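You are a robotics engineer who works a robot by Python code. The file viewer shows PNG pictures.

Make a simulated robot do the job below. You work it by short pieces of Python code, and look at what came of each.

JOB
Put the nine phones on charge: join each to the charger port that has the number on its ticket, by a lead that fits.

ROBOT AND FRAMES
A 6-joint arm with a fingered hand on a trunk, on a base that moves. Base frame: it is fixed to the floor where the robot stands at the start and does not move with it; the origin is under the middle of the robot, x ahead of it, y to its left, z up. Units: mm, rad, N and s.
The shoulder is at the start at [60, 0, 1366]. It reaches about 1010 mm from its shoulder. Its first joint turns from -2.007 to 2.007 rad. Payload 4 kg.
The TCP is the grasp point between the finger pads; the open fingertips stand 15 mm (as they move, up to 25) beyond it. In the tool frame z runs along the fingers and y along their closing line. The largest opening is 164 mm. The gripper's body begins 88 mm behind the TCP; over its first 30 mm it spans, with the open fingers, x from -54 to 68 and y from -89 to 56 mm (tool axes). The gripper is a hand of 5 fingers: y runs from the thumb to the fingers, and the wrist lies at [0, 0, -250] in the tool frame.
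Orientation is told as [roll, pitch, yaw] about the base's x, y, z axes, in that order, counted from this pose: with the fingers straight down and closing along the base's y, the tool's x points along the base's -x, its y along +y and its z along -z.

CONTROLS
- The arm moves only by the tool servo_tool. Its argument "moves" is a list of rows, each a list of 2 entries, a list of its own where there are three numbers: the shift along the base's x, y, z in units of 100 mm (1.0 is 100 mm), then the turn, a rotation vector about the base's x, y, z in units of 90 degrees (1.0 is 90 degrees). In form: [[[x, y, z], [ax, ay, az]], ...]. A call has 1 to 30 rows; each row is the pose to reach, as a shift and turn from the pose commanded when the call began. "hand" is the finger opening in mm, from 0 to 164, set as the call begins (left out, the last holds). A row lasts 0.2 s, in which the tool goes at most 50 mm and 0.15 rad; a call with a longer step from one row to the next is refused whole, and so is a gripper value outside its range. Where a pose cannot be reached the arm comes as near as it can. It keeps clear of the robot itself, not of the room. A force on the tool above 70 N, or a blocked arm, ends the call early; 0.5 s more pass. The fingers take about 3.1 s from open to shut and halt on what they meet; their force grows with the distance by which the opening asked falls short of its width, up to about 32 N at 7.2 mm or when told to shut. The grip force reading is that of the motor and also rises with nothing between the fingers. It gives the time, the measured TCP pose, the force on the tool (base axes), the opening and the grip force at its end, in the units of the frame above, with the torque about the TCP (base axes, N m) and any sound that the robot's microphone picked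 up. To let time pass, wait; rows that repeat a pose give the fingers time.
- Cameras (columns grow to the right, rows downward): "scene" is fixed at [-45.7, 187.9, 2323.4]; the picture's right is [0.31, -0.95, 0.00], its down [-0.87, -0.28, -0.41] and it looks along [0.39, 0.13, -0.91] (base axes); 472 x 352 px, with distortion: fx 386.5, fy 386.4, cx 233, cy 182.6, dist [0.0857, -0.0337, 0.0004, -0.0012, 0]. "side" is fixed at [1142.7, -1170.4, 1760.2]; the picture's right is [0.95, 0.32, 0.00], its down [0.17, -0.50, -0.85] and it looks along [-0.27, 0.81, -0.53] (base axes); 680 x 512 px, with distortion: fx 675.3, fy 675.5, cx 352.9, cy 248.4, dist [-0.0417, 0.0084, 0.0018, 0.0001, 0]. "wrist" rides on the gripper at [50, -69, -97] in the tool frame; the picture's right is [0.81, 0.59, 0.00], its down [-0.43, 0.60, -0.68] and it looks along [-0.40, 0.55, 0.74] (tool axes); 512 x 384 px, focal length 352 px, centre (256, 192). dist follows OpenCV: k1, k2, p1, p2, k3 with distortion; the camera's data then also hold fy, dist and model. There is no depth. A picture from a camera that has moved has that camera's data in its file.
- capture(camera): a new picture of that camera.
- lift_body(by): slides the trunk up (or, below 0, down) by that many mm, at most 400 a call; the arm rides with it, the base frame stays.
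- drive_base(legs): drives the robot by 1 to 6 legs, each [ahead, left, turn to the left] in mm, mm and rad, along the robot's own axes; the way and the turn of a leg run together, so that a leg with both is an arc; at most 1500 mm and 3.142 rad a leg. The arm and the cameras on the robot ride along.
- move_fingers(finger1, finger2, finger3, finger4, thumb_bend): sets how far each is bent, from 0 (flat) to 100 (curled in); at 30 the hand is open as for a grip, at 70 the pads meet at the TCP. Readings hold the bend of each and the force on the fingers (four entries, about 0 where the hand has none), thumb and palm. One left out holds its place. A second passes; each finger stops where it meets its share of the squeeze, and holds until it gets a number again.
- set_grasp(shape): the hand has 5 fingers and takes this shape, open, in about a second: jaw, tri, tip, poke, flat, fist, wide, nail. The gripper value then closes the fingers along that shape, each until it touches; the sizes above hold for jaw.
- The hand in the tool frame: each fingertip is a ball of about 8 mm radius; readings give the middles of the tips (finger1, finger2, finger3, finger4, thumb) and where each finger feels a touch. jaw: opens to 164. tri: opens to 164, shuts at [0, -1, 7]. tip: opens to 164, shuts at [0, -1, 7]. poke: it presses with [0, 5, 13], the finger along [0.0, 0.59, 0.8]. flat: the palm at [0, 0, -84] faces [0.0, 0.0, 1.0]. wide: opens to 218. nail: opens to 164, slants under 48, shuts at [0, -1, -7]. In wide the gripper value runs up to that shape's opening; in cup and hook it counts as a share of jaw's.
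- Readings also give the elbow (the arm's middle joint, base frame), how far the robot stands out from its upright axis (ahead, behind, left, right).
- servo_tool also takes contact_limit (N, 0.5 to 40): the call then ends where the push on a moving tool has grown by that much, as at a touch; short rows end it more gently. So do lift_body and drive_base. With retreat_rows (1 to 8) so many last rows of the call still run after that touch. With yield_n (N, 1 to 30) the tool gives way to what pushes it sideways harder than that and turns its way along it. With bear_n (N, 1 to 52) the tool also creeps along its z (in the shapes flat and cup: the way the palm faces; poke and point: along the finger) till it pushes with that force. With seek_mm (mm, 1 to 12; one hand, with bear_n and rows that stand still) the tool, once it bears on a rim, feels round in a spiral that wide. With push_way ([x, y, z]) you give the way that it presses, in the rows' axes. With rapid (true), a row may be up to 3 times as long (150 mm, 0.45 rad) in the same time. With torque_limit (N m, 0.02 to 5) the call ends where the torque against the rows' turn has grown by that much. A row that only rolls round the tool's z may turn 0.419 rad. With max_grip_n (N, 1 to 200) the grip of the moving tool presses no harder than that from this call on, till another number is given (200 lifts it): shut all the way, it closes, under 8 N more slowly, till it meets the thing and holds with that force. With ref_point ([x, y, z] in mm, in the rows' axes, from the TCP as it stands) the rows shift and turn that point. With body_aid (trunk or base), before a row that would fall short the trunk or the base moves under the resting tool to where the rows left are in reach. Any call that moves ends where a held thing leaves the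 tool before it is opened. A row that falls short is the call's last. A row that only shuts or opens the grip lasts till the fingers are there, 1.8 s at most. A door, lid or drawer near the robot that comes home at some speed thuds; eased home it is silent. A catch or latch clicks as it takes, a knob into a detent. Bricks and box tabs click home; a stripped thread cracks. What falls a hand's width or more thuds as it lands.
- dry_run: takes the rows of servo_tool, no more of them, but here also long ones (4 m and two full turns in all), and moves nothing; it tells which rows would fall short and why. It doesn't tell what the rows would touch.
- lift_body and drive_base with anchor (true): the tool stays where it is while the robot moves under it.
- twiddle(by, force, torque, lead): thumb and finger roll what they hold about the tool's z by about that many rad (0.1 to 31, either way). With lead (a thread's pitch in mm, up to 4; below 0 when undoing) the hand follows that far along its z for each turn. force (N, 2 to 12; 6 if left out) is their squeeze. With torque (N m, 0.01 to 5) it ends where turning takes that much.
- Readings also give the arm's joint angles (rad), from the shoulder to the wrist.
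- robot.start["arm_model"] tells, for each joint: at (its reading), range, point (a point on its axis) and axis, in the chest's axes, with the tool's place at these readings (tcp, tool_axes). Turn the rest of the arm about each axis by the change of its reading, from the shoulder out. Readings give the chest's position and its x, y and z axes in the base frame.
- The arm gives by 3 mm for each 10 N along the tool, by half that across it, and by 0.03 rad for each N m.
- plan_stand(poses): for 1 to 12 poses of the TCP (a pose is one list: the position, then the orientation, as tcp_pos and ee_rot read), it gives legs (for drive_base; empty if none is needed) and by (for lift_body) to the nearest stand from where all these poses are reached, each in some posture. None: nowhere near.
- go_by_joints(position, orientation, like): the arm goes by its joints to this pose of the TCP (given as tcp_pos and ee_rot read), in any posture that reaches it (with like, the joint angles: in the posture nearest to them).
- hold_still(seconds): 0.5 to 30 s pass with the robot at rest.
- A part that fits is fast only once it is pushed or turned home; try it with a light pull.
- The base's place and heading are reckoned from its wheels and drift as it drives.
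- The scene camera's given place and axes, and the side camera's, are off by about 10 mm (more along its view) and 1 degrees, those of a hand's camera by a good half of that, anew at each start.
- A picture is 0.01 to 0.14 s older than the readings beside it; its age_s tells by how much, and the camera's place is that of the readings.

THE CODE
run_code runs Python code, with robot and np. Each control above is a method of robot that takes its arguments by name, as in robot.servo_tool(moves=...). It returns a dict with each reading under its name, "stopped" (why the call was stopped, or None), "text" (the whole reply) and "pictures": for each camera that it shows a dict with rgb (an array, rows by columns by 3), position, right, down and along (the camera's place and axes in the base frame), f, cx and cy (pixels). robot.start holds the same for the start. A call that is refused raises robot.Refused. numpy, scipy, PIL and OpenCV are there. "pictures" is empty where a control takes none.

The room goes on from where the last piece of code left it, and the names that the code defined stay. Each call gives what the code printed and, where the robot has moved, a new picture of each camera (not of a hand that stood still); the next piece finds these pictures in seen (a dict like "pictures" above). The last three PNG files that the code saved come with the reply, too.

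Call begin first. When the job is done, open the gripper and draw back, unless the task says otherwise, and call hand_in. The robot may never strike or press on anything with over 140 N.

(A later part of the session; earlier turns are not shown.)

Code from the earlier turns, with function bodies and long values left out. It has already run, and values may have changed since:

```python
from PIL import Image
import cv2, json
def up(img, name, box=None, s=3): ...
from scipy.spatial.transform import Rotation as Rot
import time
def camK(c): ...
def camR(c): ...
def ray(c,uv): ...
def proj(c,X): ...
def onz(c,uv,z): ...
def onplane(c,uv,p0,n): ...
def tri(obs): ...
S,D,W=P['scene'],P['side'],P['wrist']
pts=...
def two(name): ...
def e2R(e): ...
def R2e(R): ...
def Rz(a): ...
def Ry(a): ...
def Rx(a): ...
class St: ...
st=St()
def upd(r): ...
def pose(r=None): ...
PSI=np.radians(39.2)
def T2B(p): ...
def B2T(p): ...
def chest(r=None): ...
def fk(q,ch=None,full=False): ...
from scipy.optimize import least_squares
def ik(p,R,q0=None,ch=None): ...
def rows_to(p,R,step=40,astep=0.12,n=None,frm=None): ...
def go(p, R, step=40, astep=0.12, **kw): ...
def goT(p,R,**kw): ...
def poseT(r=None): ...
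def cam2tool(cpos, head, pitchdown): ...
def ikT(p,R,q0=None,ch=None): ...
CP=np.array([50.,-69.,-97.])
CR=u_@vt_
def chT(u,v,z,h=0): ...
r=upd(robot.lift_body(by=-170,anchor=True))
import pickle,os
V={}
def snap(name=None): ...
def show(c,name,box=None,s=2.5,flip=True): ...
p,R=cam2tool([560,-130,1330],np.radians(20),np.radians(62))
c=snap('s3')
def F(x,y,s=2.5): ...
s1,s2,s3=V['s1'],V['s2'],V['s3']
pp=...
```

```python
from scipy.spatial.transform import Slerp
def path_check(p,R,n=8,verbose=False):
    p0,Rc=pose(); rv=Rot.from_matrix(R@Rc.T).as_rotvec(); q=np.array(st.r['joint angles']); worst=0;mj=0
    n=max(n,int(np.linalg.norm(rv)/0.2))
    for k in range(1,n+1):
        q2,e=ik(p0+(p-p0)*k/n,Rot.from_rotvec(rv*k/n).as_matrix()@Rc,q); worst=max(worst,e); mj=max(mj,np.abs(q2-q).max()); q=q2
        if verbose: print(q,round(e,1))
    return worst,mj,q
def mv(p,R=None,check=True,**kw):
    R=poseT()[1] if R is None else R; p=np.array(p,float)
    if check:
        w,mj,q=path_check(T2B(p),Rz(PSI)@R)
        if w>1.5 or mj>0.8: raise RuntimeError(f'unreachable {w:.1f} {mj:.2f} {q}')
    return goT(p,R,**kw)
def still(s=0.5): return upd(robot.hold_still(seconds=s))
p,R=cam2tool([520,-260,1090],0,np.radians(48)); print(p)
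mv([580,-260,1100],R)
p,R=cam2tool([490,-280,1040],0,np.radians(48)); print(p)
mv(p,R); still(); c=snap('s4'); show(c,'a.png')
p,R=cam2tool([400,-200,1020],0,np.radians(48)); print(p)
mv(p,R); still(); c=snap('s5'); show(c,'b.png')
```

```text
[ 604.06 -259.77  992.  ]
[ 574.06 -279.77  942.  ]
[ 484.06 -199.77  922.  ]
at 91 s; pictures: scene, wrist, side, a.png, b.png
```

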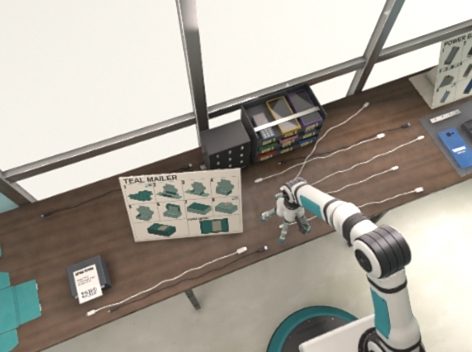

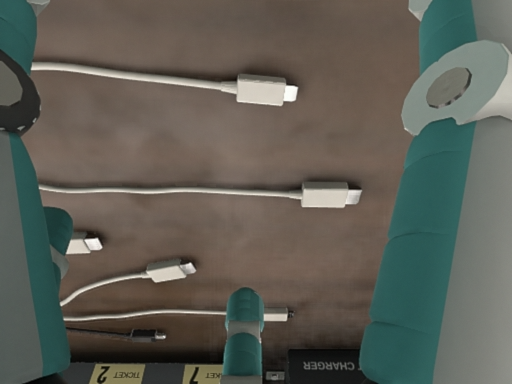

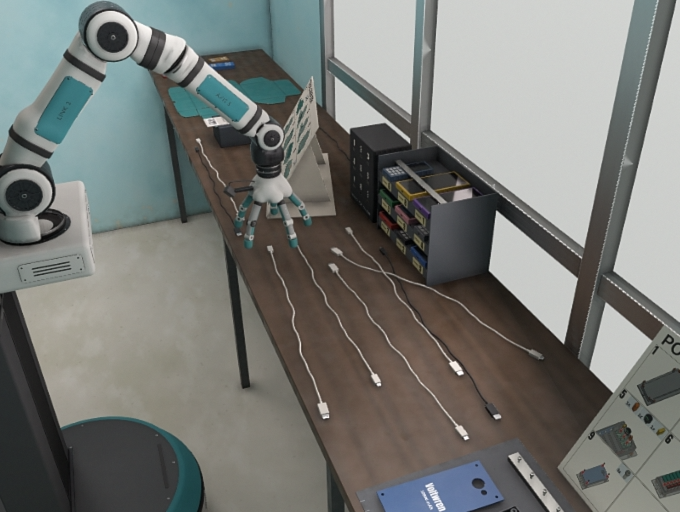

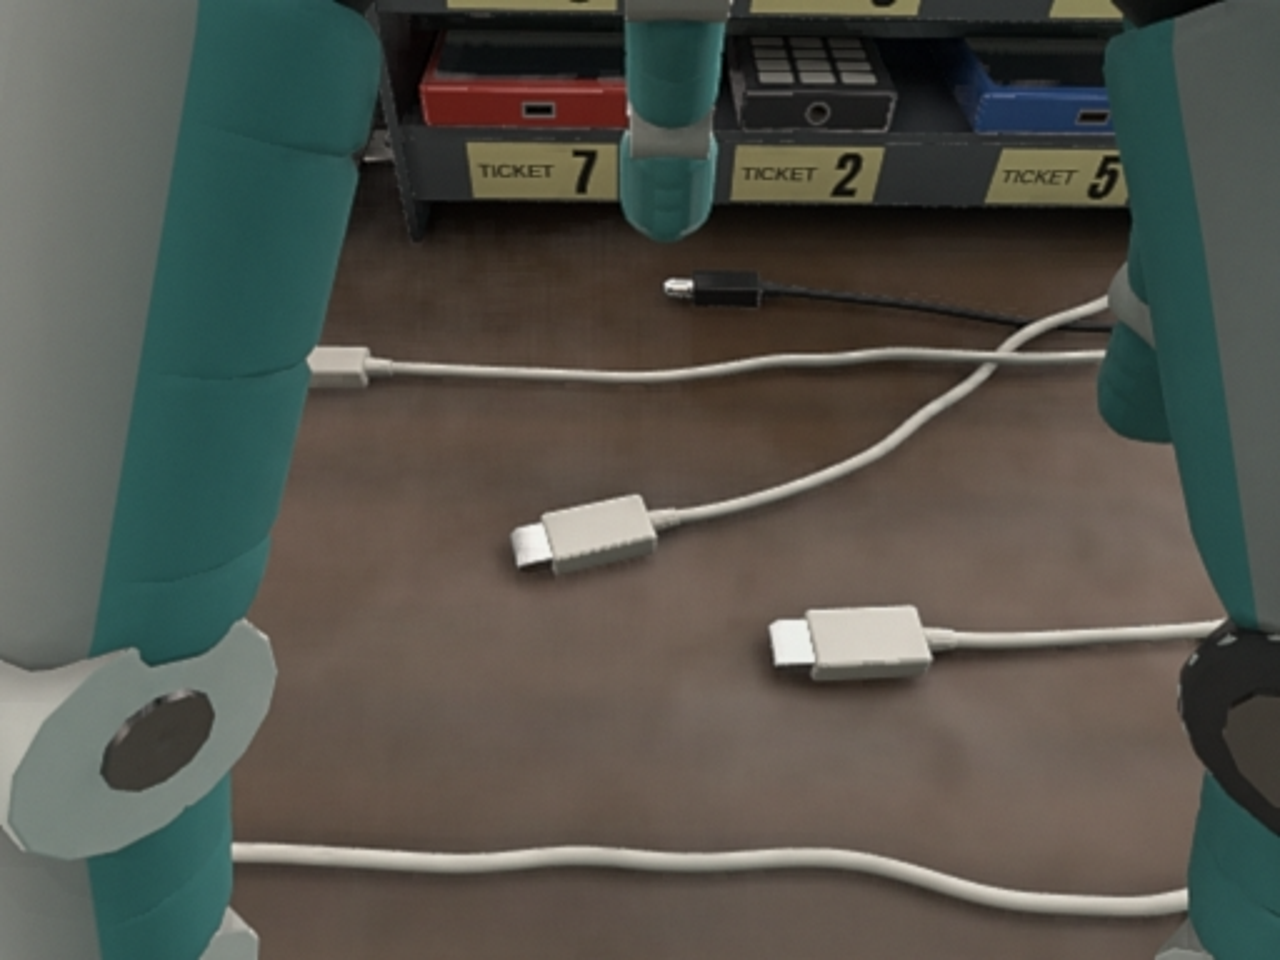

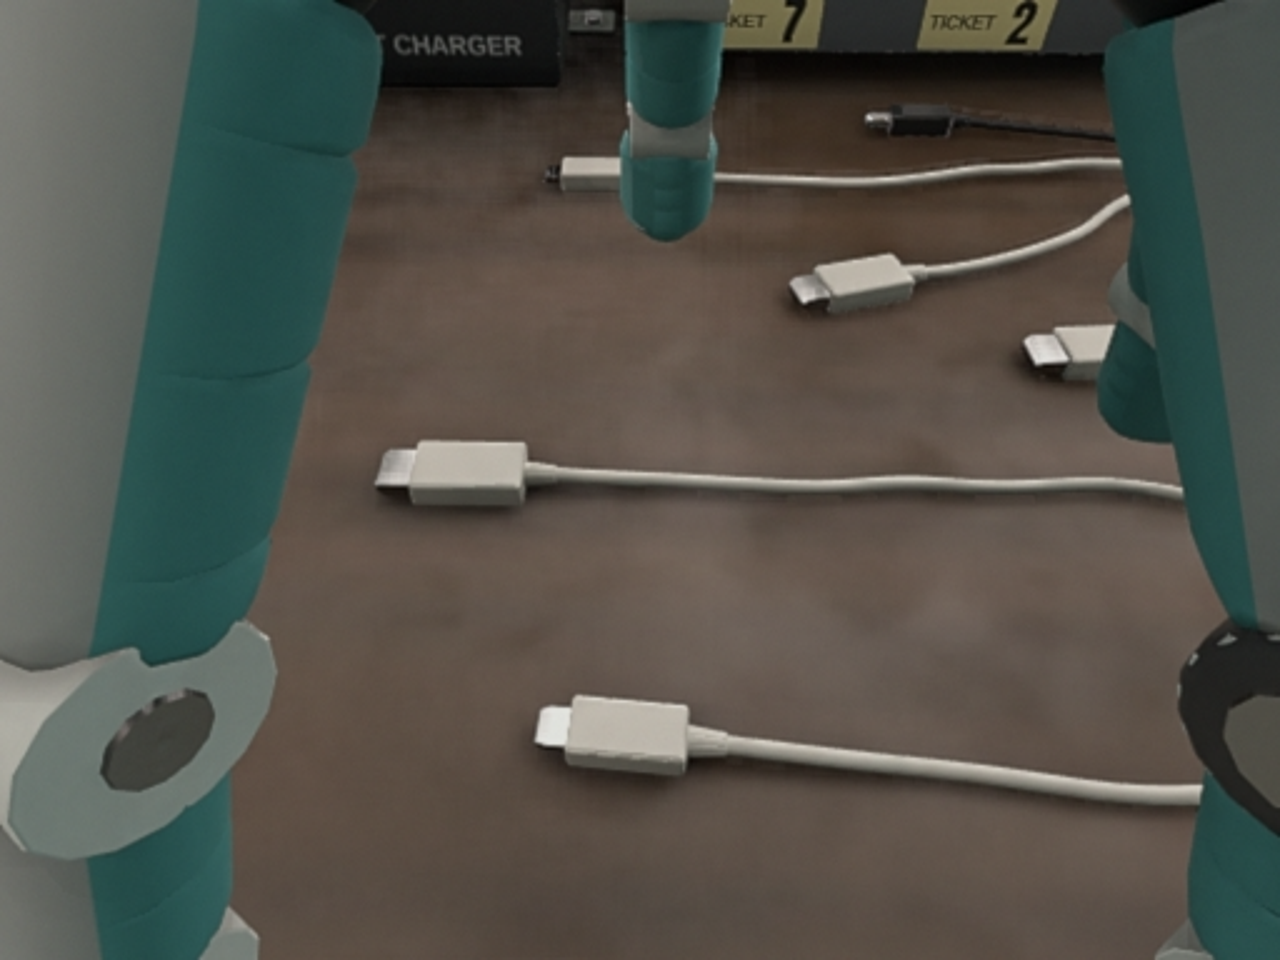

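```python
s4,s5=V['s4'],V['s5']
for nm,a,b in [('L4 body top far-rear',(640,494),(895,253)),('L4 body top far-front',(541,513),(814,266)),('L4 near bottom front',(554,574),(828,312)),('L4 near bottom rear',(656,551),(912,298))]:
    X,e=tri([(s4,F(*a)),(s5,F(*b))]); print(nm,B2T(X),e)
def Z(c,x,y,z): return B2T(onz(c,F(x,y),z))
zt=856
print('L2',[Z(s5,*p,zt+9) for p in [(417,441),(527,442),(526,485),(410,484)]],[Z(s5,*p,zt) for p in [(411,503),(524,504)]],Z(s5,376,482,zt+5),Z(s5,557,473,zt+5))
print('L1',[Z(s5,*p,zt+8) for p in [(573,696),(688,704),(687,760),(566,752)]],[Z(s5,*p,zt) for p in [(567,766),(685,776)]],Z(s5,536,727,zt+4),Z(s5,727,743,zt+4))
print('L3',[Z(s4,*p,zt+9) for p in [(807,609),(917,605),(931,660),(815,664)]],[Z(s4,*p,zt) for p in [(812,680),(926,676)]],Z(s4,770,643,zt+5))
mv([560,-300,1050],poseT()[1])
k=0
for cp,h,pd,roll in [([520,-420,1080],25,30,0),([500,-330,1030],0,22,20),([500,-330,1080],0,30,-25),([530,-250,1060],-20,28,0),([520,-230,1030],15,20,-15),([560,-330,1120],0,42,0),([520,-480,1040],45,22,10)]:
    p,R=cam2tool(cp,np.radians(h),np.radians(pd))
    al=R@CR[2]; Rr=Rot.from_rotvec(al*np.radians(roll)).as_matrix(); R=Rr@R; p=np.array(cp)-R@CP
    tips=np.array(st.r['fingertips'])@R.T+p
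    print(p,tips.min(0),tips.max(0))
    if tips[:,0].max()>745 or tips[:,2].min()<890 or tips[:,1].max()>-100: print('skip'); continue
    try: mv(p,R)
    except RuntimeError as e: print(e); continue
    still(); snap(f'c{k}'); k+=1
def sheet(cs,name,cols=3,s=1.0):
    w,h=int(512*s),int(384*s); rows=(len(cs)+cols-1)//cols; im=Image.new('RGB',(w*cols,h*rows))
    for i,c in enumerate(cs): im.paste(Image.fromarray(c['rgb']).resize((w,h),Image.BICUBIC).rotate(180),(w*(i%cols),h*(i//cols)))
    im.save(name)
sheet([V[f'c{i}'] for i in range(k)],'a.png')
```

```text
L4 body top far-rear [ 646.3  -281.22  857.69] [0.5, 0.5]
L4 body top far-front [ 640.07 -254.36  856.89] [0.3, 0.3]
L4 near bottom front [ 625.5  -258.14  849.48] [0.0, 0.0]
L4 near bottom rear [ 632.57 -285.63  850.01] [0.5, 0.5]
L2 [array([ 553.1 , -143.77,  865.  ]), array([ 552.75, -170.98,  865.  ]), array([ 538.52, -171.97,  865.  ]), array([ 538.84, -144.54,  865.  ])] [array([ 540.64, -142.72,  856.  ]), array([ 540.32, -170.46,  856.  ])] [ 543.07 -134.76  861.  ] [ 546.04 -178.53  861.  ]
L1 [array([ 484.17, -185.77,  864.  ]), array([ 482.47, -208.16,  864.  ]), array([ 471.1 , -207.56,  864.  ]), array([ 472.65, -185.05,  864.  ])] [array([ 473.51, -184.69,  856.  ]), array([ 471.51, -207.51,  856.  ])] [ 479.65 -178.55  860.  ] [ 476.35 -215.61  860.  ]
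L3 [array([ 604.63, -320.47,  865.  ]), array([ 605.93, -346.88,  865.  ]), array([ 591.06, -346.94,  865.  ]), array([ 589.88, -320.42,  865.  ])] [array([ 590.85, -321.26,  856.  ]), array([ 592.05, -348.28,  856.  ])] [ 597.72 -311.49  861.  ]
[ 619.8  -373.21 1012.77] [ 535.36 -450.28  984.41] [ 699.11 -283.47 1033.34]
[ 618.61 -328.72  979.01] [ 549.5  -413.93  929.3 ] [ 701.37 -253.51 1010.72]
[ 610.32 -331.11 1012.94] [ 533.53 -403.62  969.78] [ 695.1  -246.88 1044.15]
[ 635.8  -288.26  996.66] [ 554.61 -377.82  965.93] [ 717.79 -215.06 1020.28]
[ 636.3  -199.44  982.98] [ 562.79 -278.24  932.08] [ 711.32 -110.4  1016.35]
[ 653.84 -329.77 1031.32] [ 581.18 -415.03 1017.77] [ 743.99 -244.08 1033.19]
[ 603.28 -395.63  988.85] [ 516.56 -472.94  945.07] [ 679.75 -314.13 1020.67]
at 111 s; pictures: scene, wrist, side, a.png
```

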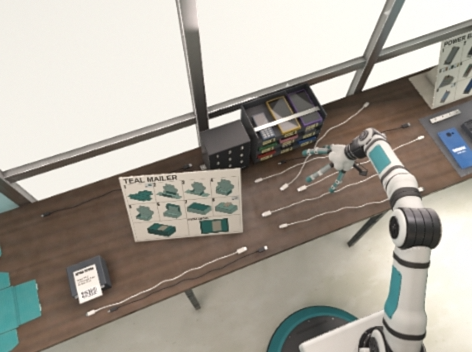

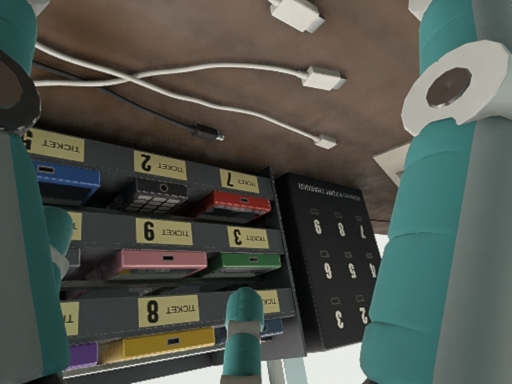

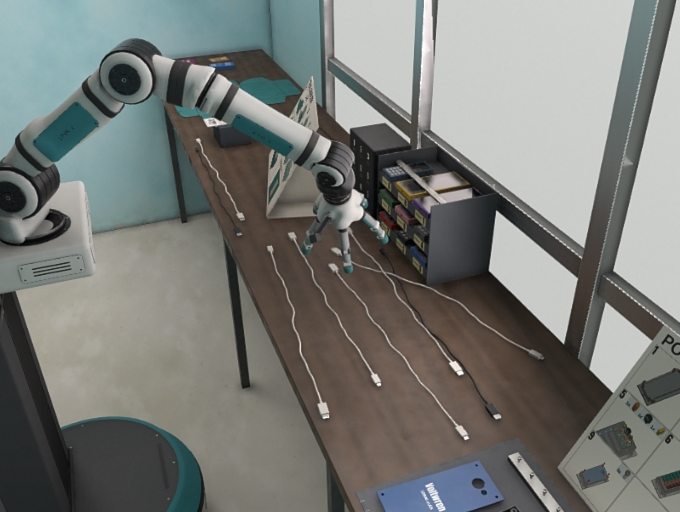

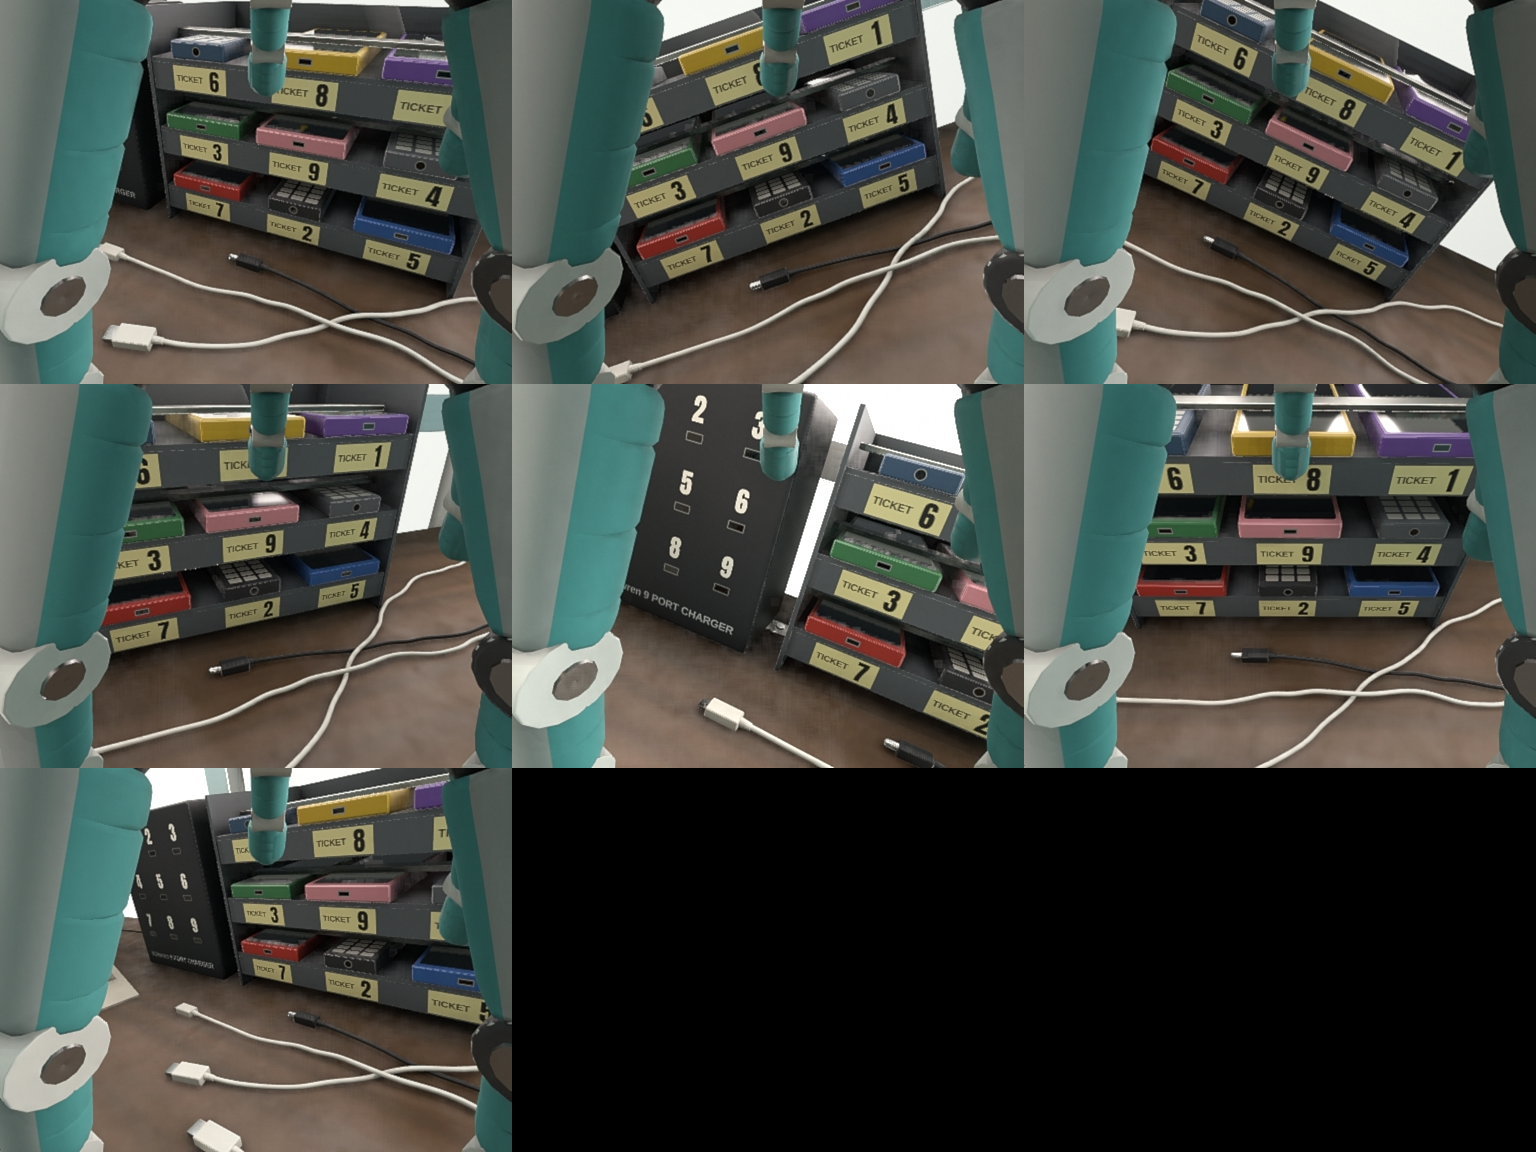

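```python
names=['s1','s2','s3','s4','s5']+[f'c{i}' for i in range(7)]
for n in names:
    c=V[n]; p0,Rt=c['tool']; print(n,Rt.T@(c['position']-p0), np.degrees(Rot.from_matrix((camR(c)@Rt)@CR.T).as_rotvec()), B2T(fk(c['q'])[0]-p0))
# finger mask for open jaw
m=np.zeros((960,1280),np.uint8)
for poly in [[(0,0),(395,0),(390,120),(330,340),(285,600),(290,700),(245,800),(270,960),(0,960)],[(610,0),(735,0),(728,230),(690,252),(640,252),(610,220)],[(1095,0),(1280,0),(1280,960),(1145,960),(1175,880),(1168,680),(1200,600),(1160,455),(1090,430),(1100,280),(1120,230)]]:
    cv2.fillPoly(m,[np.array(poly)],1)
MASK=cv2.resize(m,(512,384),interpolation=cv2.INTER_NEAREST)[::-1,::-1].copy()
def camT(c):
    # camera in T frame
    d=dict(c); d['position']=B2T(c['position']); Rc=camR(c)@Rz(PSI); d['right'],d['down'],d['along']=Rc; return d
def patch(cT,X,hw,hh,res=0.4,mask=None,e1=(0,-1,0),e2=(0,0,-1)):
    a=np.arange(-hw,hw+1e-6,res); b=np.arange(-hh,hh+1e-6,res); Aa,Bb=np.meshgrid(a,b)
    Pp=np.array(X)+Aa[...,None]*np.array(e1)+Bb[...,None]*np.array(e2)
    Xc=(Pp-cT['position'])@camR(cT).T
    uu=(Xc[...,0]/Xc[...,2]*cT['f']+cT['cx']).astype(np.float32); vv=(Xc[...,1]/Xc[...,2]*cT['f']+cT['cy']).astype(np.float32)
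    im=cv2.remap(cT['rgb'],uu,vv,cv2.INTER_CUBIC)
    bad=(uu<1)|(uu>510)|(vv<1)|(vv>382)|(Xc[...,2]<10)
    if mask is not None: bad|=cv2.remap(mask,uu,vv,cv2.INTER_NEAREST)>0
    return im,bad
ims=[patch(camT(V[n]),[778,-240,965],260,115,0.7,MASK)[0] for n in ['s1','c0','c6','c4']]
Image.fromarray(np.vstack([np.hstack(ims[:2]),np.hstack(ims[2:])])).save('a.png')
```

```text
s1 [ 49.69 -69.44 -98.2 ] [-0.04 -0.11  0.07] [-1.71  0.25  0.96]
s2 [ 48.9  -70.1  -97.42] [-0.11 -0.14 -0.1 ] [-2.11 -1.43 -0.26]
s3 [ 50.55 -69.   -97.18] [-0.04 -0.16  0.12] [-1.75 -0.36  1.64]
s4 [ 50.89 -68.48 -98.52] [-0.1   0.02  0.06] [-1.77  0.46  0.77]
s5 [ 51.01 -69.52 -97.16] [-0.02 -0.03 -0.12] [-2.61 -0.49  0.47]
c0 [ 49.19 -69.53 -97.82] [-0.1   0.06  0.09] [-1.96 -0.6   0.36]
c1 [ 50.98 -71.52 -98.12] [0.12 0.11 0.03] [-2.   -1.09  1.11]
c2 [ 49.69 -70.16 -97.21] [-0.19 -0.04  0.06] [-2.09 -0.95  0.28]
c3 [ 50.65 -68.21 -96.55] [-0.07 -0.01 -0.03] [-0.96 -1.59  0.2 ]
c4 [ 47.59 -70.44 -97.87] [-0.04 -0.02  0.09] [-1.46 -1.67  2.04]
c5 [ 50.44 -70.14 -97.57] [-0.07 -0.11 -0.17] [-3.17 -0.87  0.88]
c6 [ 48.97 -68.64 -98.14] [-0.12 -0.02 -0.04] [-0.33  0.76  2.37]
at 111 s; pictures: a.png
```

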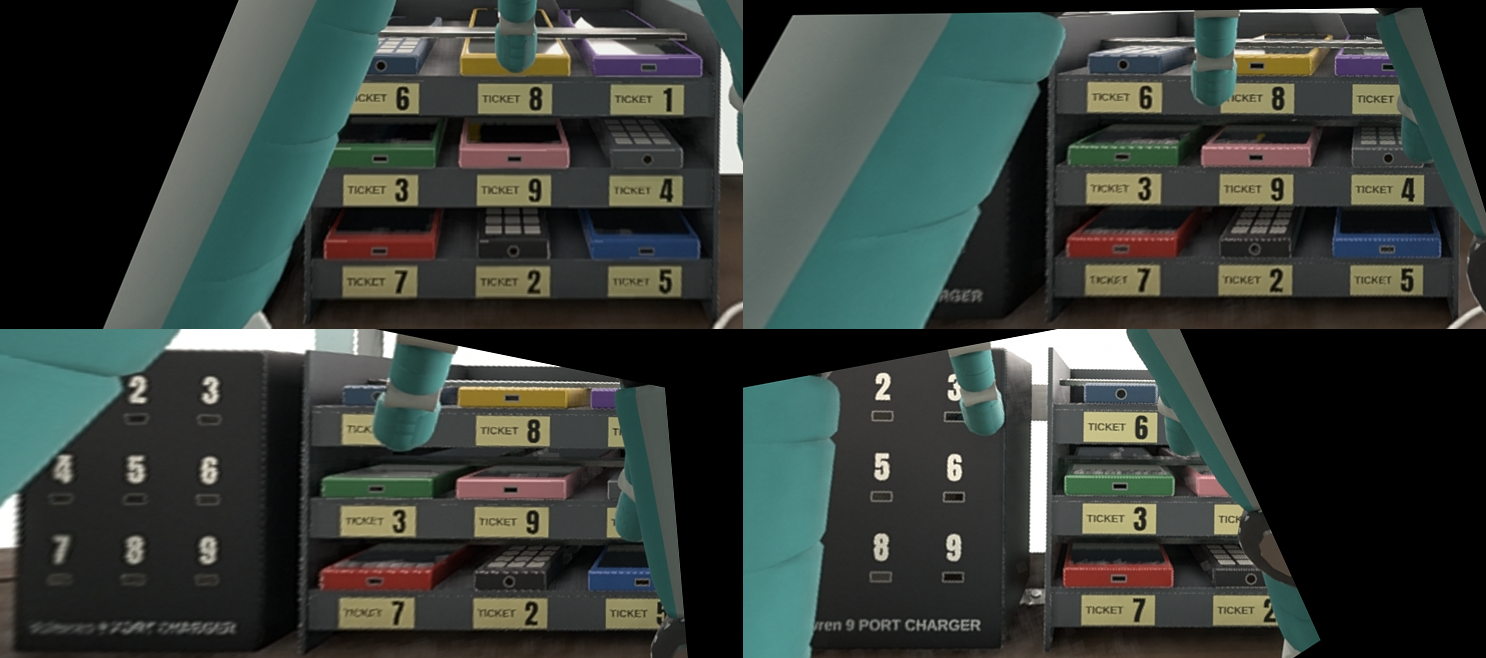

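```python
TICK=[[6,8,1],[3,9,4],[7,2,5]]
LM={}
for i in range(3):
    for j in range(3):
        t=TICK[i][j]
        LM[f't{t}']=dict(X=np.array([779,-242-94.*j,1033-66.*i]),hw=9,hh=5.5)
        LM[f'td{t}']=dict(X=np.array([778,-257-94.*j,1011-66.*i]),hw=9,hh=12)
        n=3*i+j+1
        LM[f'p{n}']=dict(X=np.array([776,-25-50.*j,1017-56.*i]),hw=11,hh=7)
        LM[f'pd{n}']=dict(X=np.array([776,-25-50.*j,1037-56.*i]),hw=10,hh=13)
CAL=np.zeros(6); DF=[0.]
def corr(c,cal=None,d=None):
    cal=CAL if cal is None else cal
    cT=camT(c); Rc=camR(cT); u_,s_,vt_=np.linalg.svd(Rc); Rc=u_@vt_
    if d is not None: cal=cal+d
    cT['position']=cT['position']+Rc.T@cal[:3]; Rc=Rot.from_rotvec(cal[3:]).as_matrix()@Rc
    cT['right'],cT['down'],cT['along']=Rc; return cT
def pj(cT,X):
    Xc=(np.array(X,float)-cT['position'])@camR(cT).T; return np.stack([Xc[...,0]/Xc[...,2]*cT['f']+cT['cx'],Xc[...,1]/Xc[...,2]*cT['f']+cT['cy']],-1)
def gray(im): return cv2.cvtColor(im,cv2.COLOR_RGB2GRAY).astype(np.float32)
def match(cT,L,tmpl,sr=7,mask=None,res=0.4):
    sr=round(sr/res)*res
    im,bad=patch(cT,L['X'],L['hw']+sr,L['hh']+sr,res,mask)
    rr=cv2.matchTemplate(gray(im),tmpl,cv2.TM_CCOEFF_NORMED); _,mx,_,(x,y)=cv2.minMaxLoc(rr)
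    if x in(0,rr.shape[1]-1) or y in(0,rr.shape[0]-1): return None
    if bad[y:y+tmpl.shape[0],x:x+tmpl.shape[1]].mean()>0.02: return None
    dx=0.5*(rr[y,x-1]-rr[y,x+1])/(rr[y,x-1]-2*rr[y,x]+rr[y,x+1]); dy=0.5*(rr[y-1,x]-rr[y+1,x])/(rr[y-1,x]-2*rr[y,x]+rr[y+1,x])
    X=L['X']+np.array([0,-1,0])*((x+dx)*res-sr)+np.array([0,0,-1])*((y+dy)*res-sr)
    return pj(cT,X),mx
def gather(names,DV):
    obs=[]
    for k,L in LM.items():
        best=None
        for n in names:
            cT=corr(V[n],d=DV.get(n)); im,bad=patch(cT,L['X'],L['hw']+3,L['hh']+3,0.4,V[n].get('mask',MASK))
            if bad.any(): continue
            d=L['X']-cT['position']; sc=(d[0]/np.linalg.norm(d))**2/np.linalg.norm(d)
            if best is None or sc>best[0]: best=(sc,n,cT)
        if best is None: continue
        L['ref']=best[1]; L['rgb']=patch(best[2],L['X'],L['hw'],L['hh'],0.4)[0]; L['tmpl']=gray(L['rgb'])
        for n in names:
            m=match(corr(V[n],d=DV.get(n)),L,L['tmpl'],6,V[n].get('mask',MASK))
            if m and m[1]>0.7: obs.append((k,n,m[0],m[1]))
    return obs
def BA(obs,names,sp=0.5,sr=0.001):
    ks=sorted(set(o[0] for o in obs)); ki={k:i for i,k in enumerate(ks)}; ni={n:i for i,n in enumerate(names)}
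    X0=np.array([LM[k]['X'] for k in ks]); ok=np.array([ki[o[0]] for o in obs]); on=np.array([ni[o[1]] for o in obs]); uv=np.array([o[2] for o in obs])
    def f(x):
        cal=x[:6]*[1,1,1,.01,.01,.01]; dv=x[6:6+6*len(names)].reshape(-1,6); X=x[6+6*len(names):].reshape(-1,3); out=np.zeros_like(uv)
        for n,i in ni.items():
            s=on==i; out[s]=pj(corr(V[n],cal,dv[i]*[sp,sp,sp,sr,sr,sr]),X[ok[s]])-uv[s]
        return np.r_[out.ravel()/0.3,dv.ravel(),x[:6]/[6,6,6,1,1,1],(X-X0).ravel()/15]
    x0=np.r_[CAL/[1,1,1,.01,.01,.01],np.zeros(6*len(names)),X0.ravel()]
    s=least_squares(f,x0,loss='soft_l1',f_scale=2,max_nfev=15); x=s.x
    res=s.fun[:2*len(obs)]*0.3
    print('rms px',np.sqrt(np.mean(res**2)),len(obs))
    return x[:6]*[1,1,1,.01,.01,.01],{n:x[6+6*i:12+6*i]*[sp,sp,sp,sr,sr,sr] for n,i in ni.items()},{k:x[6+6*len(names):].reshape(-1,3)[i] for k,i in ki.items()}
DV={}
t0=time.time()
for it in range(2):
    obs=gather(names,DV); CAL,DV,Xs=BA(obs,names)
    for k in Xs: LM[k]['X']=Xs[k]
    print(CAL[:3],np.degrees(CAL[3:]),time.time()-t0)
for n in names: print(n,DV[n][:3],np.degrees(DV[n][3:]),sum(o[1]==n for o in obs))
for k in sorted(LM): print(k,LM[k]['X'],sum(o[0]==k for o in obs))
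```

```text
rms px 0.05070084488220516 169
[ 7.16 -1.15 -3.54] [-0.27  0.35  0.66] 5.55463719367981
rms px 0.04962324728618788 169
[ 7.35 -1.31 -3.53] [-0.27  0.33  0.69] 9.975751876831055
s1 [ 0.58 -0.04 -0.04] [-0.   -0.04 -0.01] 16
s2 [-0.13 -0.45 -0.12] [-0.03  0.01  0.01] 21
s3 [-0.62  0.34 -0.27] [0.02 0.06 0.01] 21
s4 [ 0.06 -0.25  0.17] [-0.02 -0.01 -0.01] 3
s5 [-0. -0.  0.] [-0. -0. -0.] 0
c0 [ 0.58 -0.27  0.06] [-0.01 -0.03 -0.02] 15
c1 [ 0.33 -0.06  1.15] [-0.01 -0.04 -0.03] 13
c2 [ 0.14  0.25 -0.35] [ 0.01 -0.    0.01] 16
c3 [-0.97  0.32 -0.21] [0.03 0.05 0.04] 13
c4 [ 0.51 -0.3   0.06] [-0.03 -0.02 -0.01] 16
c5 [-0.44  0.06 -0.09] [ 0.01  0.03 -0.01] 13
c6 [-0.18  0.39 -0.02] [0.03 0.01 0.02] 22
p1 [ 769.19  -22.45 1014.47] 2
p2 [ 770.19  -70.09 1012.61] 3
p3 [ 770.95 -121.72 1015.11] 3
p4 [769.34 -23.31 958.44] 3
p5 [770.18 -70.89 956.6 ] 4
p6 [ 771.18 -120.06  956.98] 4
p7 [769.01 -24.66 902.78] 2
p8 [769.97 -71.61 900.67] 3
p9 [ 771.31 -121.02  900.64] 3
pd1 [ 769.72  -21.3  1034.22] 2
pd2 [ 770.48  -69.52 1032.59] 2
pd3 [ 771.42 -123.44 1036.99] 2
pd4 [769.76 -22.5  978.13] 2
pd5 [770.66 -70.19 976.5 ] 4
pd6 [ 771.54 -119.86  977.  ] 4
pd7 [769.96 -23.46 921.96] 3
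pd8 [770.79 -70.83 920.2 ] 4
pd9 [ 771.62 -120.56  920.56] 4
t1 [ 776.12 -423.9  1034.49] 3
t2 [ 774.66 -329.5   902.52] 8
t3 [ 773.2  -237.52  964.74] 7
t4 [ 776.04 -422.11  968.71] 6
t5 [ 776.39 -423.16  902.56] 6
t6 [ 772.96 -236.66 1031.07] 5
t7 [ 773.25 -238.5   898.48] 10
t8 [ 774.65 -327.94 1033.33] 3
t9 [ 774.83 -328.67  967.77] 7
td1 [ 778.16 -437.75 1012.49] 4
td2 [ 777.   -344.79  878.69] 8
td3 [ 775.51 -253.31  941.82] 10
td4 [ 778.4  -441.6   942.16] 6
td5 [ 778.47 -439.76  879.1 ] 6
td6 [ 775.39 -250.88 1007.06] 5
td7 [ 775.63 -254.32  874.58] 10
td8 [ 776.91 -346.   1008.08] 4
td9 [ 776.95 -344.02  945.24] 7
at 111 s; pictures: none, as the robot has not moved
```

```python
for pre in ['pd','td','t']:
    Xa=np.array([LM[f'{pre}{i}']['X'] for i in range(1,10)]); co=np.linalg.lstsq(np.c_[np.ones(9),Xa[:,1],Xa[:,2]-960],Xa[:,0],rcond=None)[0]; print(pre,co[0],np.degrees(co[1:]))
dpsi=np.radians(0.93)
PSI+=dpsi
for L in LM.values(): L['X']=Rz(dpsi).T@L['X']
tiles=[]
for pre in ['p','t']:
  for i in range(1,10):
    L=LM[f'{pre}{i}']; cT=corr(V[L['ref']],d=DV[L['ref']])
    for it in range(2):
        im,_=patch(cT,L['X'],12,8,0.1); g=gray(im)
        g=np.minimum(g,np.percentile(g[20:-20,20:-20],99))
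        hw,hh=(85,48) if pre=='p' else (62,40)
        # point symmetry search
        best=(-2,0,0)
        for dy in range(-30,31):
            for dx in range(-34,35):
                cy,cx=80+dy,120+dx
                if cy-hh<0 or cx-hw<0 or cy+hh+1>g.shape[0] or cx+hw+1>g.shape[1]: continue
                w=g[cy-hh:cy+hh+1:2,cx-hw:cx+hw+1:2]; w=w-w.mean(); s=(w*w[::-1,::-1]).sum()/(w*w).sum()
                if s>best[0]: best=(s,dx,dy)
        L['X']=L['X']+np.array([0,-best[1]*0.1,-best[2]*0.1])
    im,_=patch(cT,L['X'],12,8,0.1); im=np.clip(im.astype(float)*(2 if pre=='p' else 1.2),0,255).astype(np.uint8); im[80,::4]=(255,0,0); im[::4,120]=(255,0,0); tiles.append(im)
    print(pre,i,L['X'],round(best[0],2),L['ref'])
Image.fromarray(np.vstack([np.hstack(tiles[6*i:6*i+6]) for i in range(3)])).save('a.png')
```

```text
pd 769.4655055436962 [-0.99 -0.13]
td 771.6539700420547 [-0.87 -0.08]
t 769.2640990342486 [-0.94 -0.08]
p 1 [ 768.72  -36.23 1015.27] 0.82 s2
p 2 [ 768.95  -85.88 1015.11] 0.98 c4
p 3 [ 768.88 -135.92 1015.31] 0.97 s2
p 4 [768.86 -36.3  959.24] 0.96 s2
p 5 [768.93 -85.99 959.2 ] 0.97 c4
p 6 [ 769.13 -135.86  959.18] 0.94 c4
p 7 [768.5  -37.04 903.48] 0.85 s2
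p 8 [768.71 -86.3  903.47] 0.95 c4
p 9 [ 769.25 -136.02  903.24] 0.97 c4
t 1 [ 769.14 -439.54 1033.19] 0.98 c5
t 2 [ 769.21 -345.73  902.92] 0.87 c1
t 3 [ 769.25 -251.73  967.84] 0.99 c4
t 4 [ 769.09 -435.75  963.51] 0.25 c0
t 5 [ 769.42 -440.11  903.06] 0.98 c1
t 6 [ 769.02 -251.67 1032.77] 0.98 c4
t 7 [ 769.28 -248.72  898.68] 0.41 c4
t 8 [ 769.22 -345.47 1033.13] 0.99 c1
t 9 [ 769.4  -345.7   967.97] 0.98 c1
at 111 s; pictures: a.png
```

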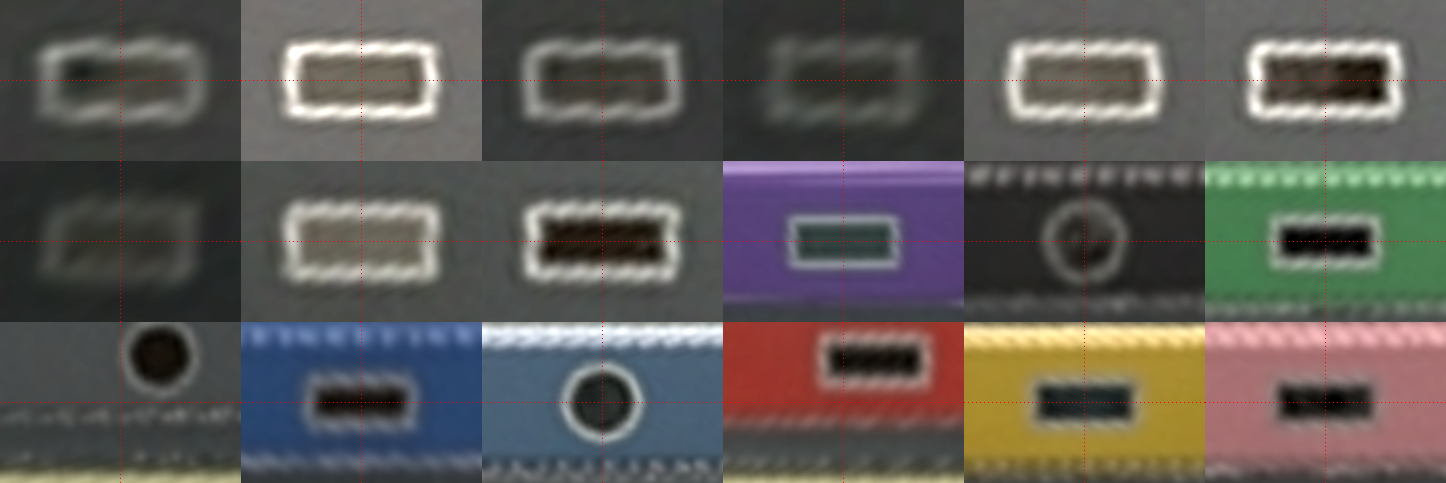

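```python
PORT={}
for i in range(3):
    for j in range(3):
        PORT[f'p{3*i+j+1}']=np.array([769.0,-36-50.*j,1015.25-56.*i])
        PORT[f't{TICK[i][j]}']=np.array([769.2,-251.7-94.*j,1033.0-65.*i])
for k,X in PORT.items():
    LM[k]['X']=X.copy()
for k,L in LM.items():
    if k[:2]=='pd': L['X'][0]=769.0
    if k[:2]=='td': L['X'][0]=771.5
    cT=corr(V[L['ref']],d=DV[L['ref']]); L['rgb']=patch(cT,L['X'],L['hw'],L['hh'],0.4)[0]; L['tmpl']=gray(L['rgb'])
def cZ(c,uv,z): return onz(corr(c),uv,z)
for nm,a,b in [('L4 body top far-rear',(640,494),(895,253)),('L4 body top far-front',(541,513),(814,266)),('L4 near bottom front',(554,574),(828,312)),('L4 near bottom rear',(656,551),(912,298))]:
    X,e=tri([(corr(s4),F(*a)),(corr(s5),F(*b))]); print(nm,X,e)
p,R=cam2tool([430,-400,1100],0,np.radians(48)); mv(p,R)
robot.move_fingers(finger1=10,finger2=10,finger3=10,finger4=10)
TB={}
for b in [0,30,50,60,66,72,80,90,100]:
    robot.move_fingers(thumb_bend=b); r=still(1.0); TB[b]=snap(); print(b,r['bend'],r['fingertips'][4])
im=Image.new('RGB',(1536,1152))
for i,b in enumerate(TB): im.paste(Image.fromarray(TB[b]['rgb']),(512*(i%3),384*(i//3)))
im.save('a.png')
```

```text
L4 body top far-rear [ 637.64 -285.34  859.1 ] [0.1, 0.1]
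L4 body top far-front [ 631.79 -258.44  857.93] [0.2, 0.2]
L4 near bottom front [ 617.1  -262.15  850.69] [0.5, 0.5]
L4 near bottom rear [ 623.8  -289.68  851.59] [0.1, 0.1]
0 [10.0, 10.0, 10.0, 10.0, 0.0] [0.2, -119.0, -12.4]
30 [10.0, 10.0, 10.0, 10.0, 0.0] [0.6, -89.6, 6.0]
50 [10.0, 10.0, 10.0, 10.0, 25.0] [-1.0, -70.6, 9.8]
60 [10.0, 10.0, 10.0, 10.0, 61.0] [0.3, -25.1, 3.7]
66 [10.0, 10.0, 10.0, 10.0, 68.0] [0.6, -13.7, 5.4]
72 [10.0, 10.0, 10.0, 10.0, 74.0] [0.3, -4.2, 5.4]
80 [10.0, 10.0, 10.0, 10.0, 80.0] [-0.1, 9.2, -6.2]
90 [10.0, 10.0, 10.0, 10.0, 89.0] [0.6, 21.4, -22.2]
100 [10.0, 10.0, 10.0, 10.0, 99.0] [-0.1, 27.4, -36.0]
at 131 s; pictures: scene, wrist, side, a.png
```

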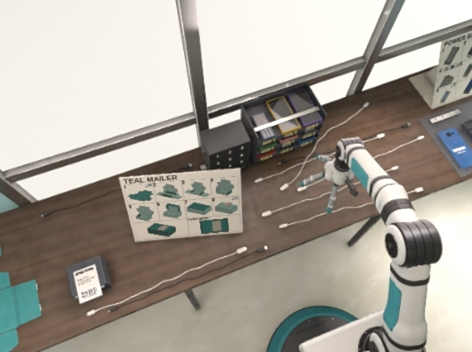

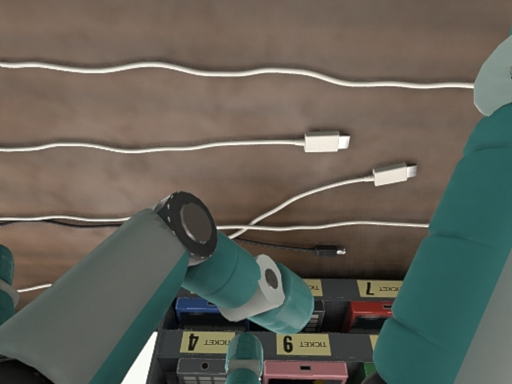

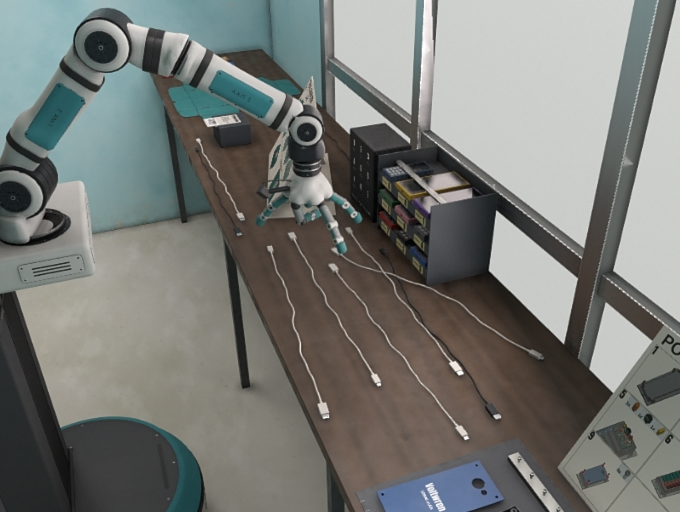

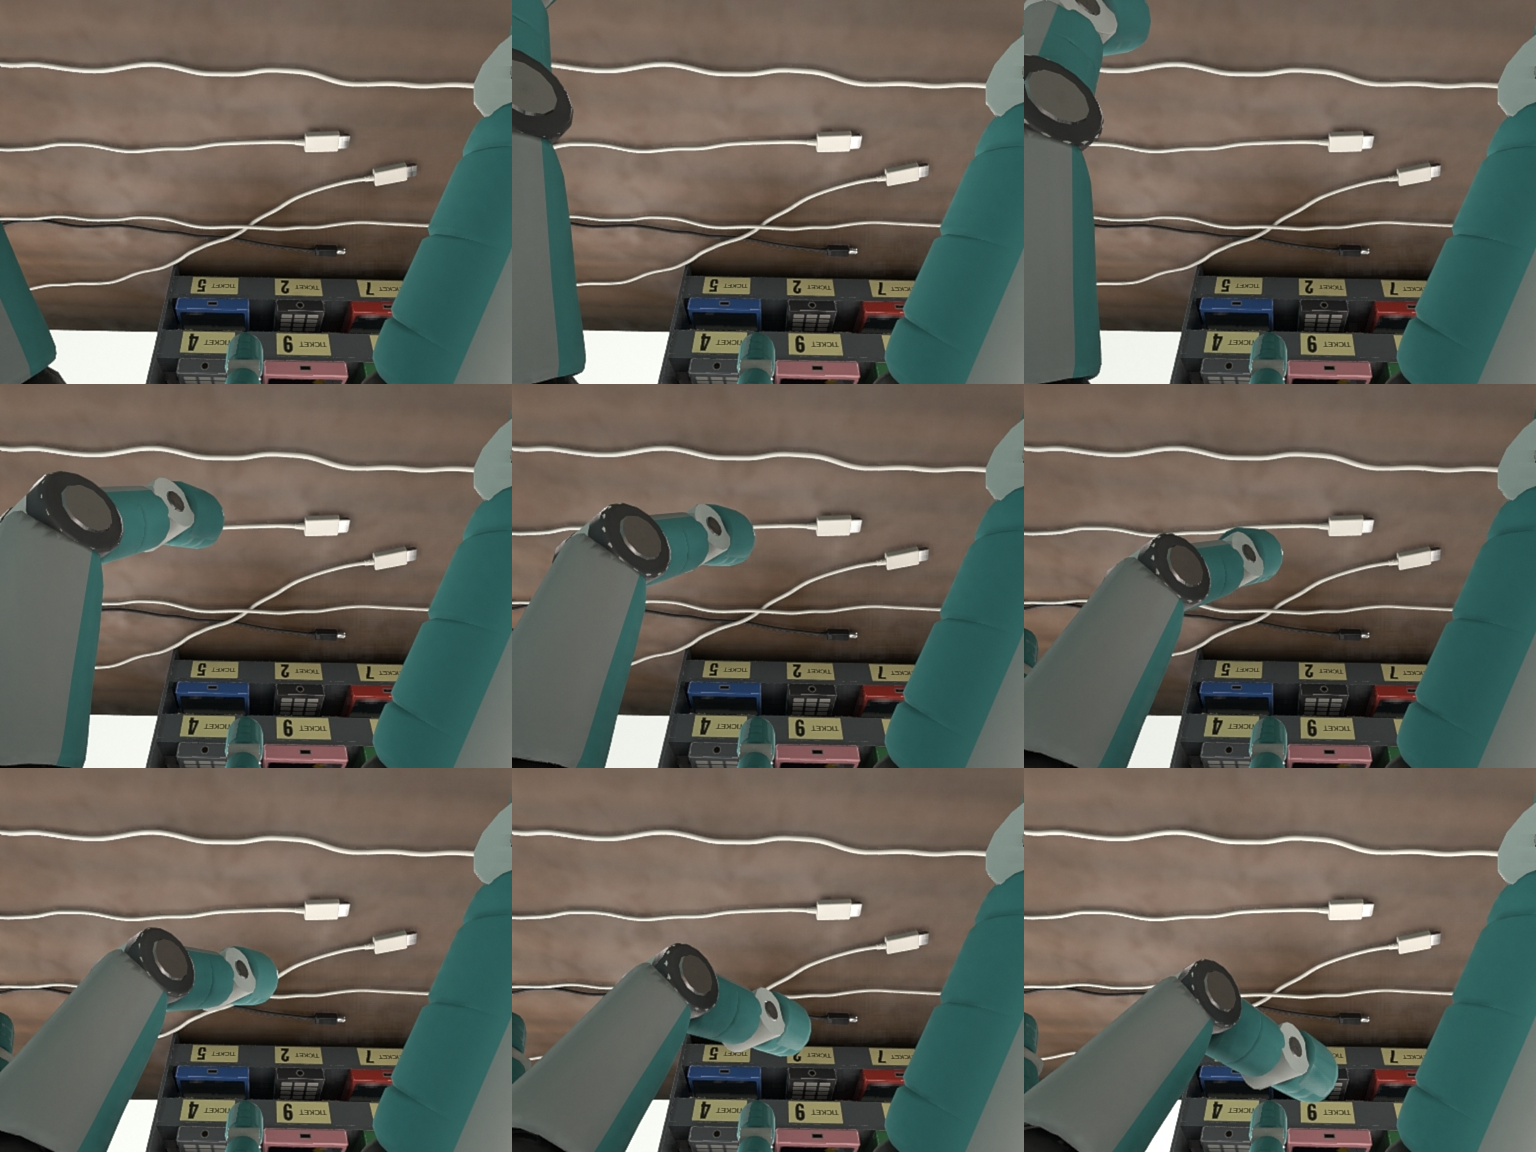

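```python
# true camera in tool frame, averaged
ps=[];rs=[]
for c in [V[n] for n in names]+list(TB.values()):
    p0,Rt=c['tool']; cT=corr(c); pT=B2T(p0); RT=Rz(PSI).T@Rt
    ps.append(RT.T@(cT['position']-pT)); rs.append(camR(cT)@RT)
CPt=np.mean(ps[:12],0); CRt=Rot.from_matrix(np.array(rs[:12])).mean().as_matrix(); print(CPt,np.std(ps,0),CRt)
print(np.array(ps[12:]))
CTOOL=dict(position=CPt,right=CRt[0],down=CRt[1],along=CRt[2],f=352.1,cx=256.,cy=192.)
D_={60:((84,512-384),(176,502-384)),66:((638-512,538-384),(714-512,525-384)),72:((1184-1024,567-384),(1248-1024,553-384)),80:((170,962-768),(241,971-768)),90:((696-512,976-768),(771-512,1010-768)),100:((1219-1024,991-768),(1297-1024,1046-768))}
for b,(a1,a2) in D_.items():
    for xo in [9.5]:
        P1=onplane(CTOOL,a1,[xo+1,0,0],np.array([1,0,0])); P2=onplane(CTOOL,a2,[xo,0,0],np.array([1,0,0])); tp=np.array(TB[b]['tips'][4])
        print(b,P1[1:],P2[1:],tp[1:],np.linalg.norm(P1[1:]-P2[1:]),np.linalg.norm(tp[1:]-P2[1:]),np.linalg.norm(P1[1:]-[-47,-95]))
```

```text
[ 57.8  -67.99 -99.35] [0.77 0.99 0.5 ] [[ 0.81  0.58  0.01]
 [-0.42  0.61 -0.67]
 [-0.4   0.54  0.74]]
[[  57.68  -66.63  -99.9 ]
 [  57.81  -66.52  -99.9 ]
 [  57.81  -66.52  -99.9 ]
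 [  57.81  -66.52  -99.9 ]
 [  57.81  -66.52 -100.  ]
 [  57.81  -66.52 -100.  ]
 [  57.81  -66.52  -99.9 ]
 [  57.81  -66.52 -100.  ]
 [  57.81  -66.52  -99.9 ]]
60 [-58.39 -43.18] [-40.58 -13.89] [-25.1   3.7] 34.28421850281652 23.43126688582875 53.05405063545209
66 [-49.17 -41.05] [-30.07 -12.43] [-13.7   5.4] 34.40305000990292 24.209166445230075 53.99732105213162
72 [-39.62 -41.1 ] [-19.49 -14.83] [-4.2  5.4] 33.092630548661724 25.359958185000686 54.40366002391245
80 [-36.37 -41.78] [-10.36 -22.1 ] [ 9.2 -6.2] 32.61045830846279 25.207929079976612 54.27552810679781
90 [-31.72 -42.38] [ -0.76 -30.9 ] [ 21.4 -22.2] 33.024202938976686 23.803651451440736 54.790712094335944
100 [-27.67 -43.98] [  6.47 -39.63] [ 27.4 -36. ] 34.41292860525443 21.242617724600123 54.56192663884619
at 131 s; pictures: none, as the robot has not moved
```

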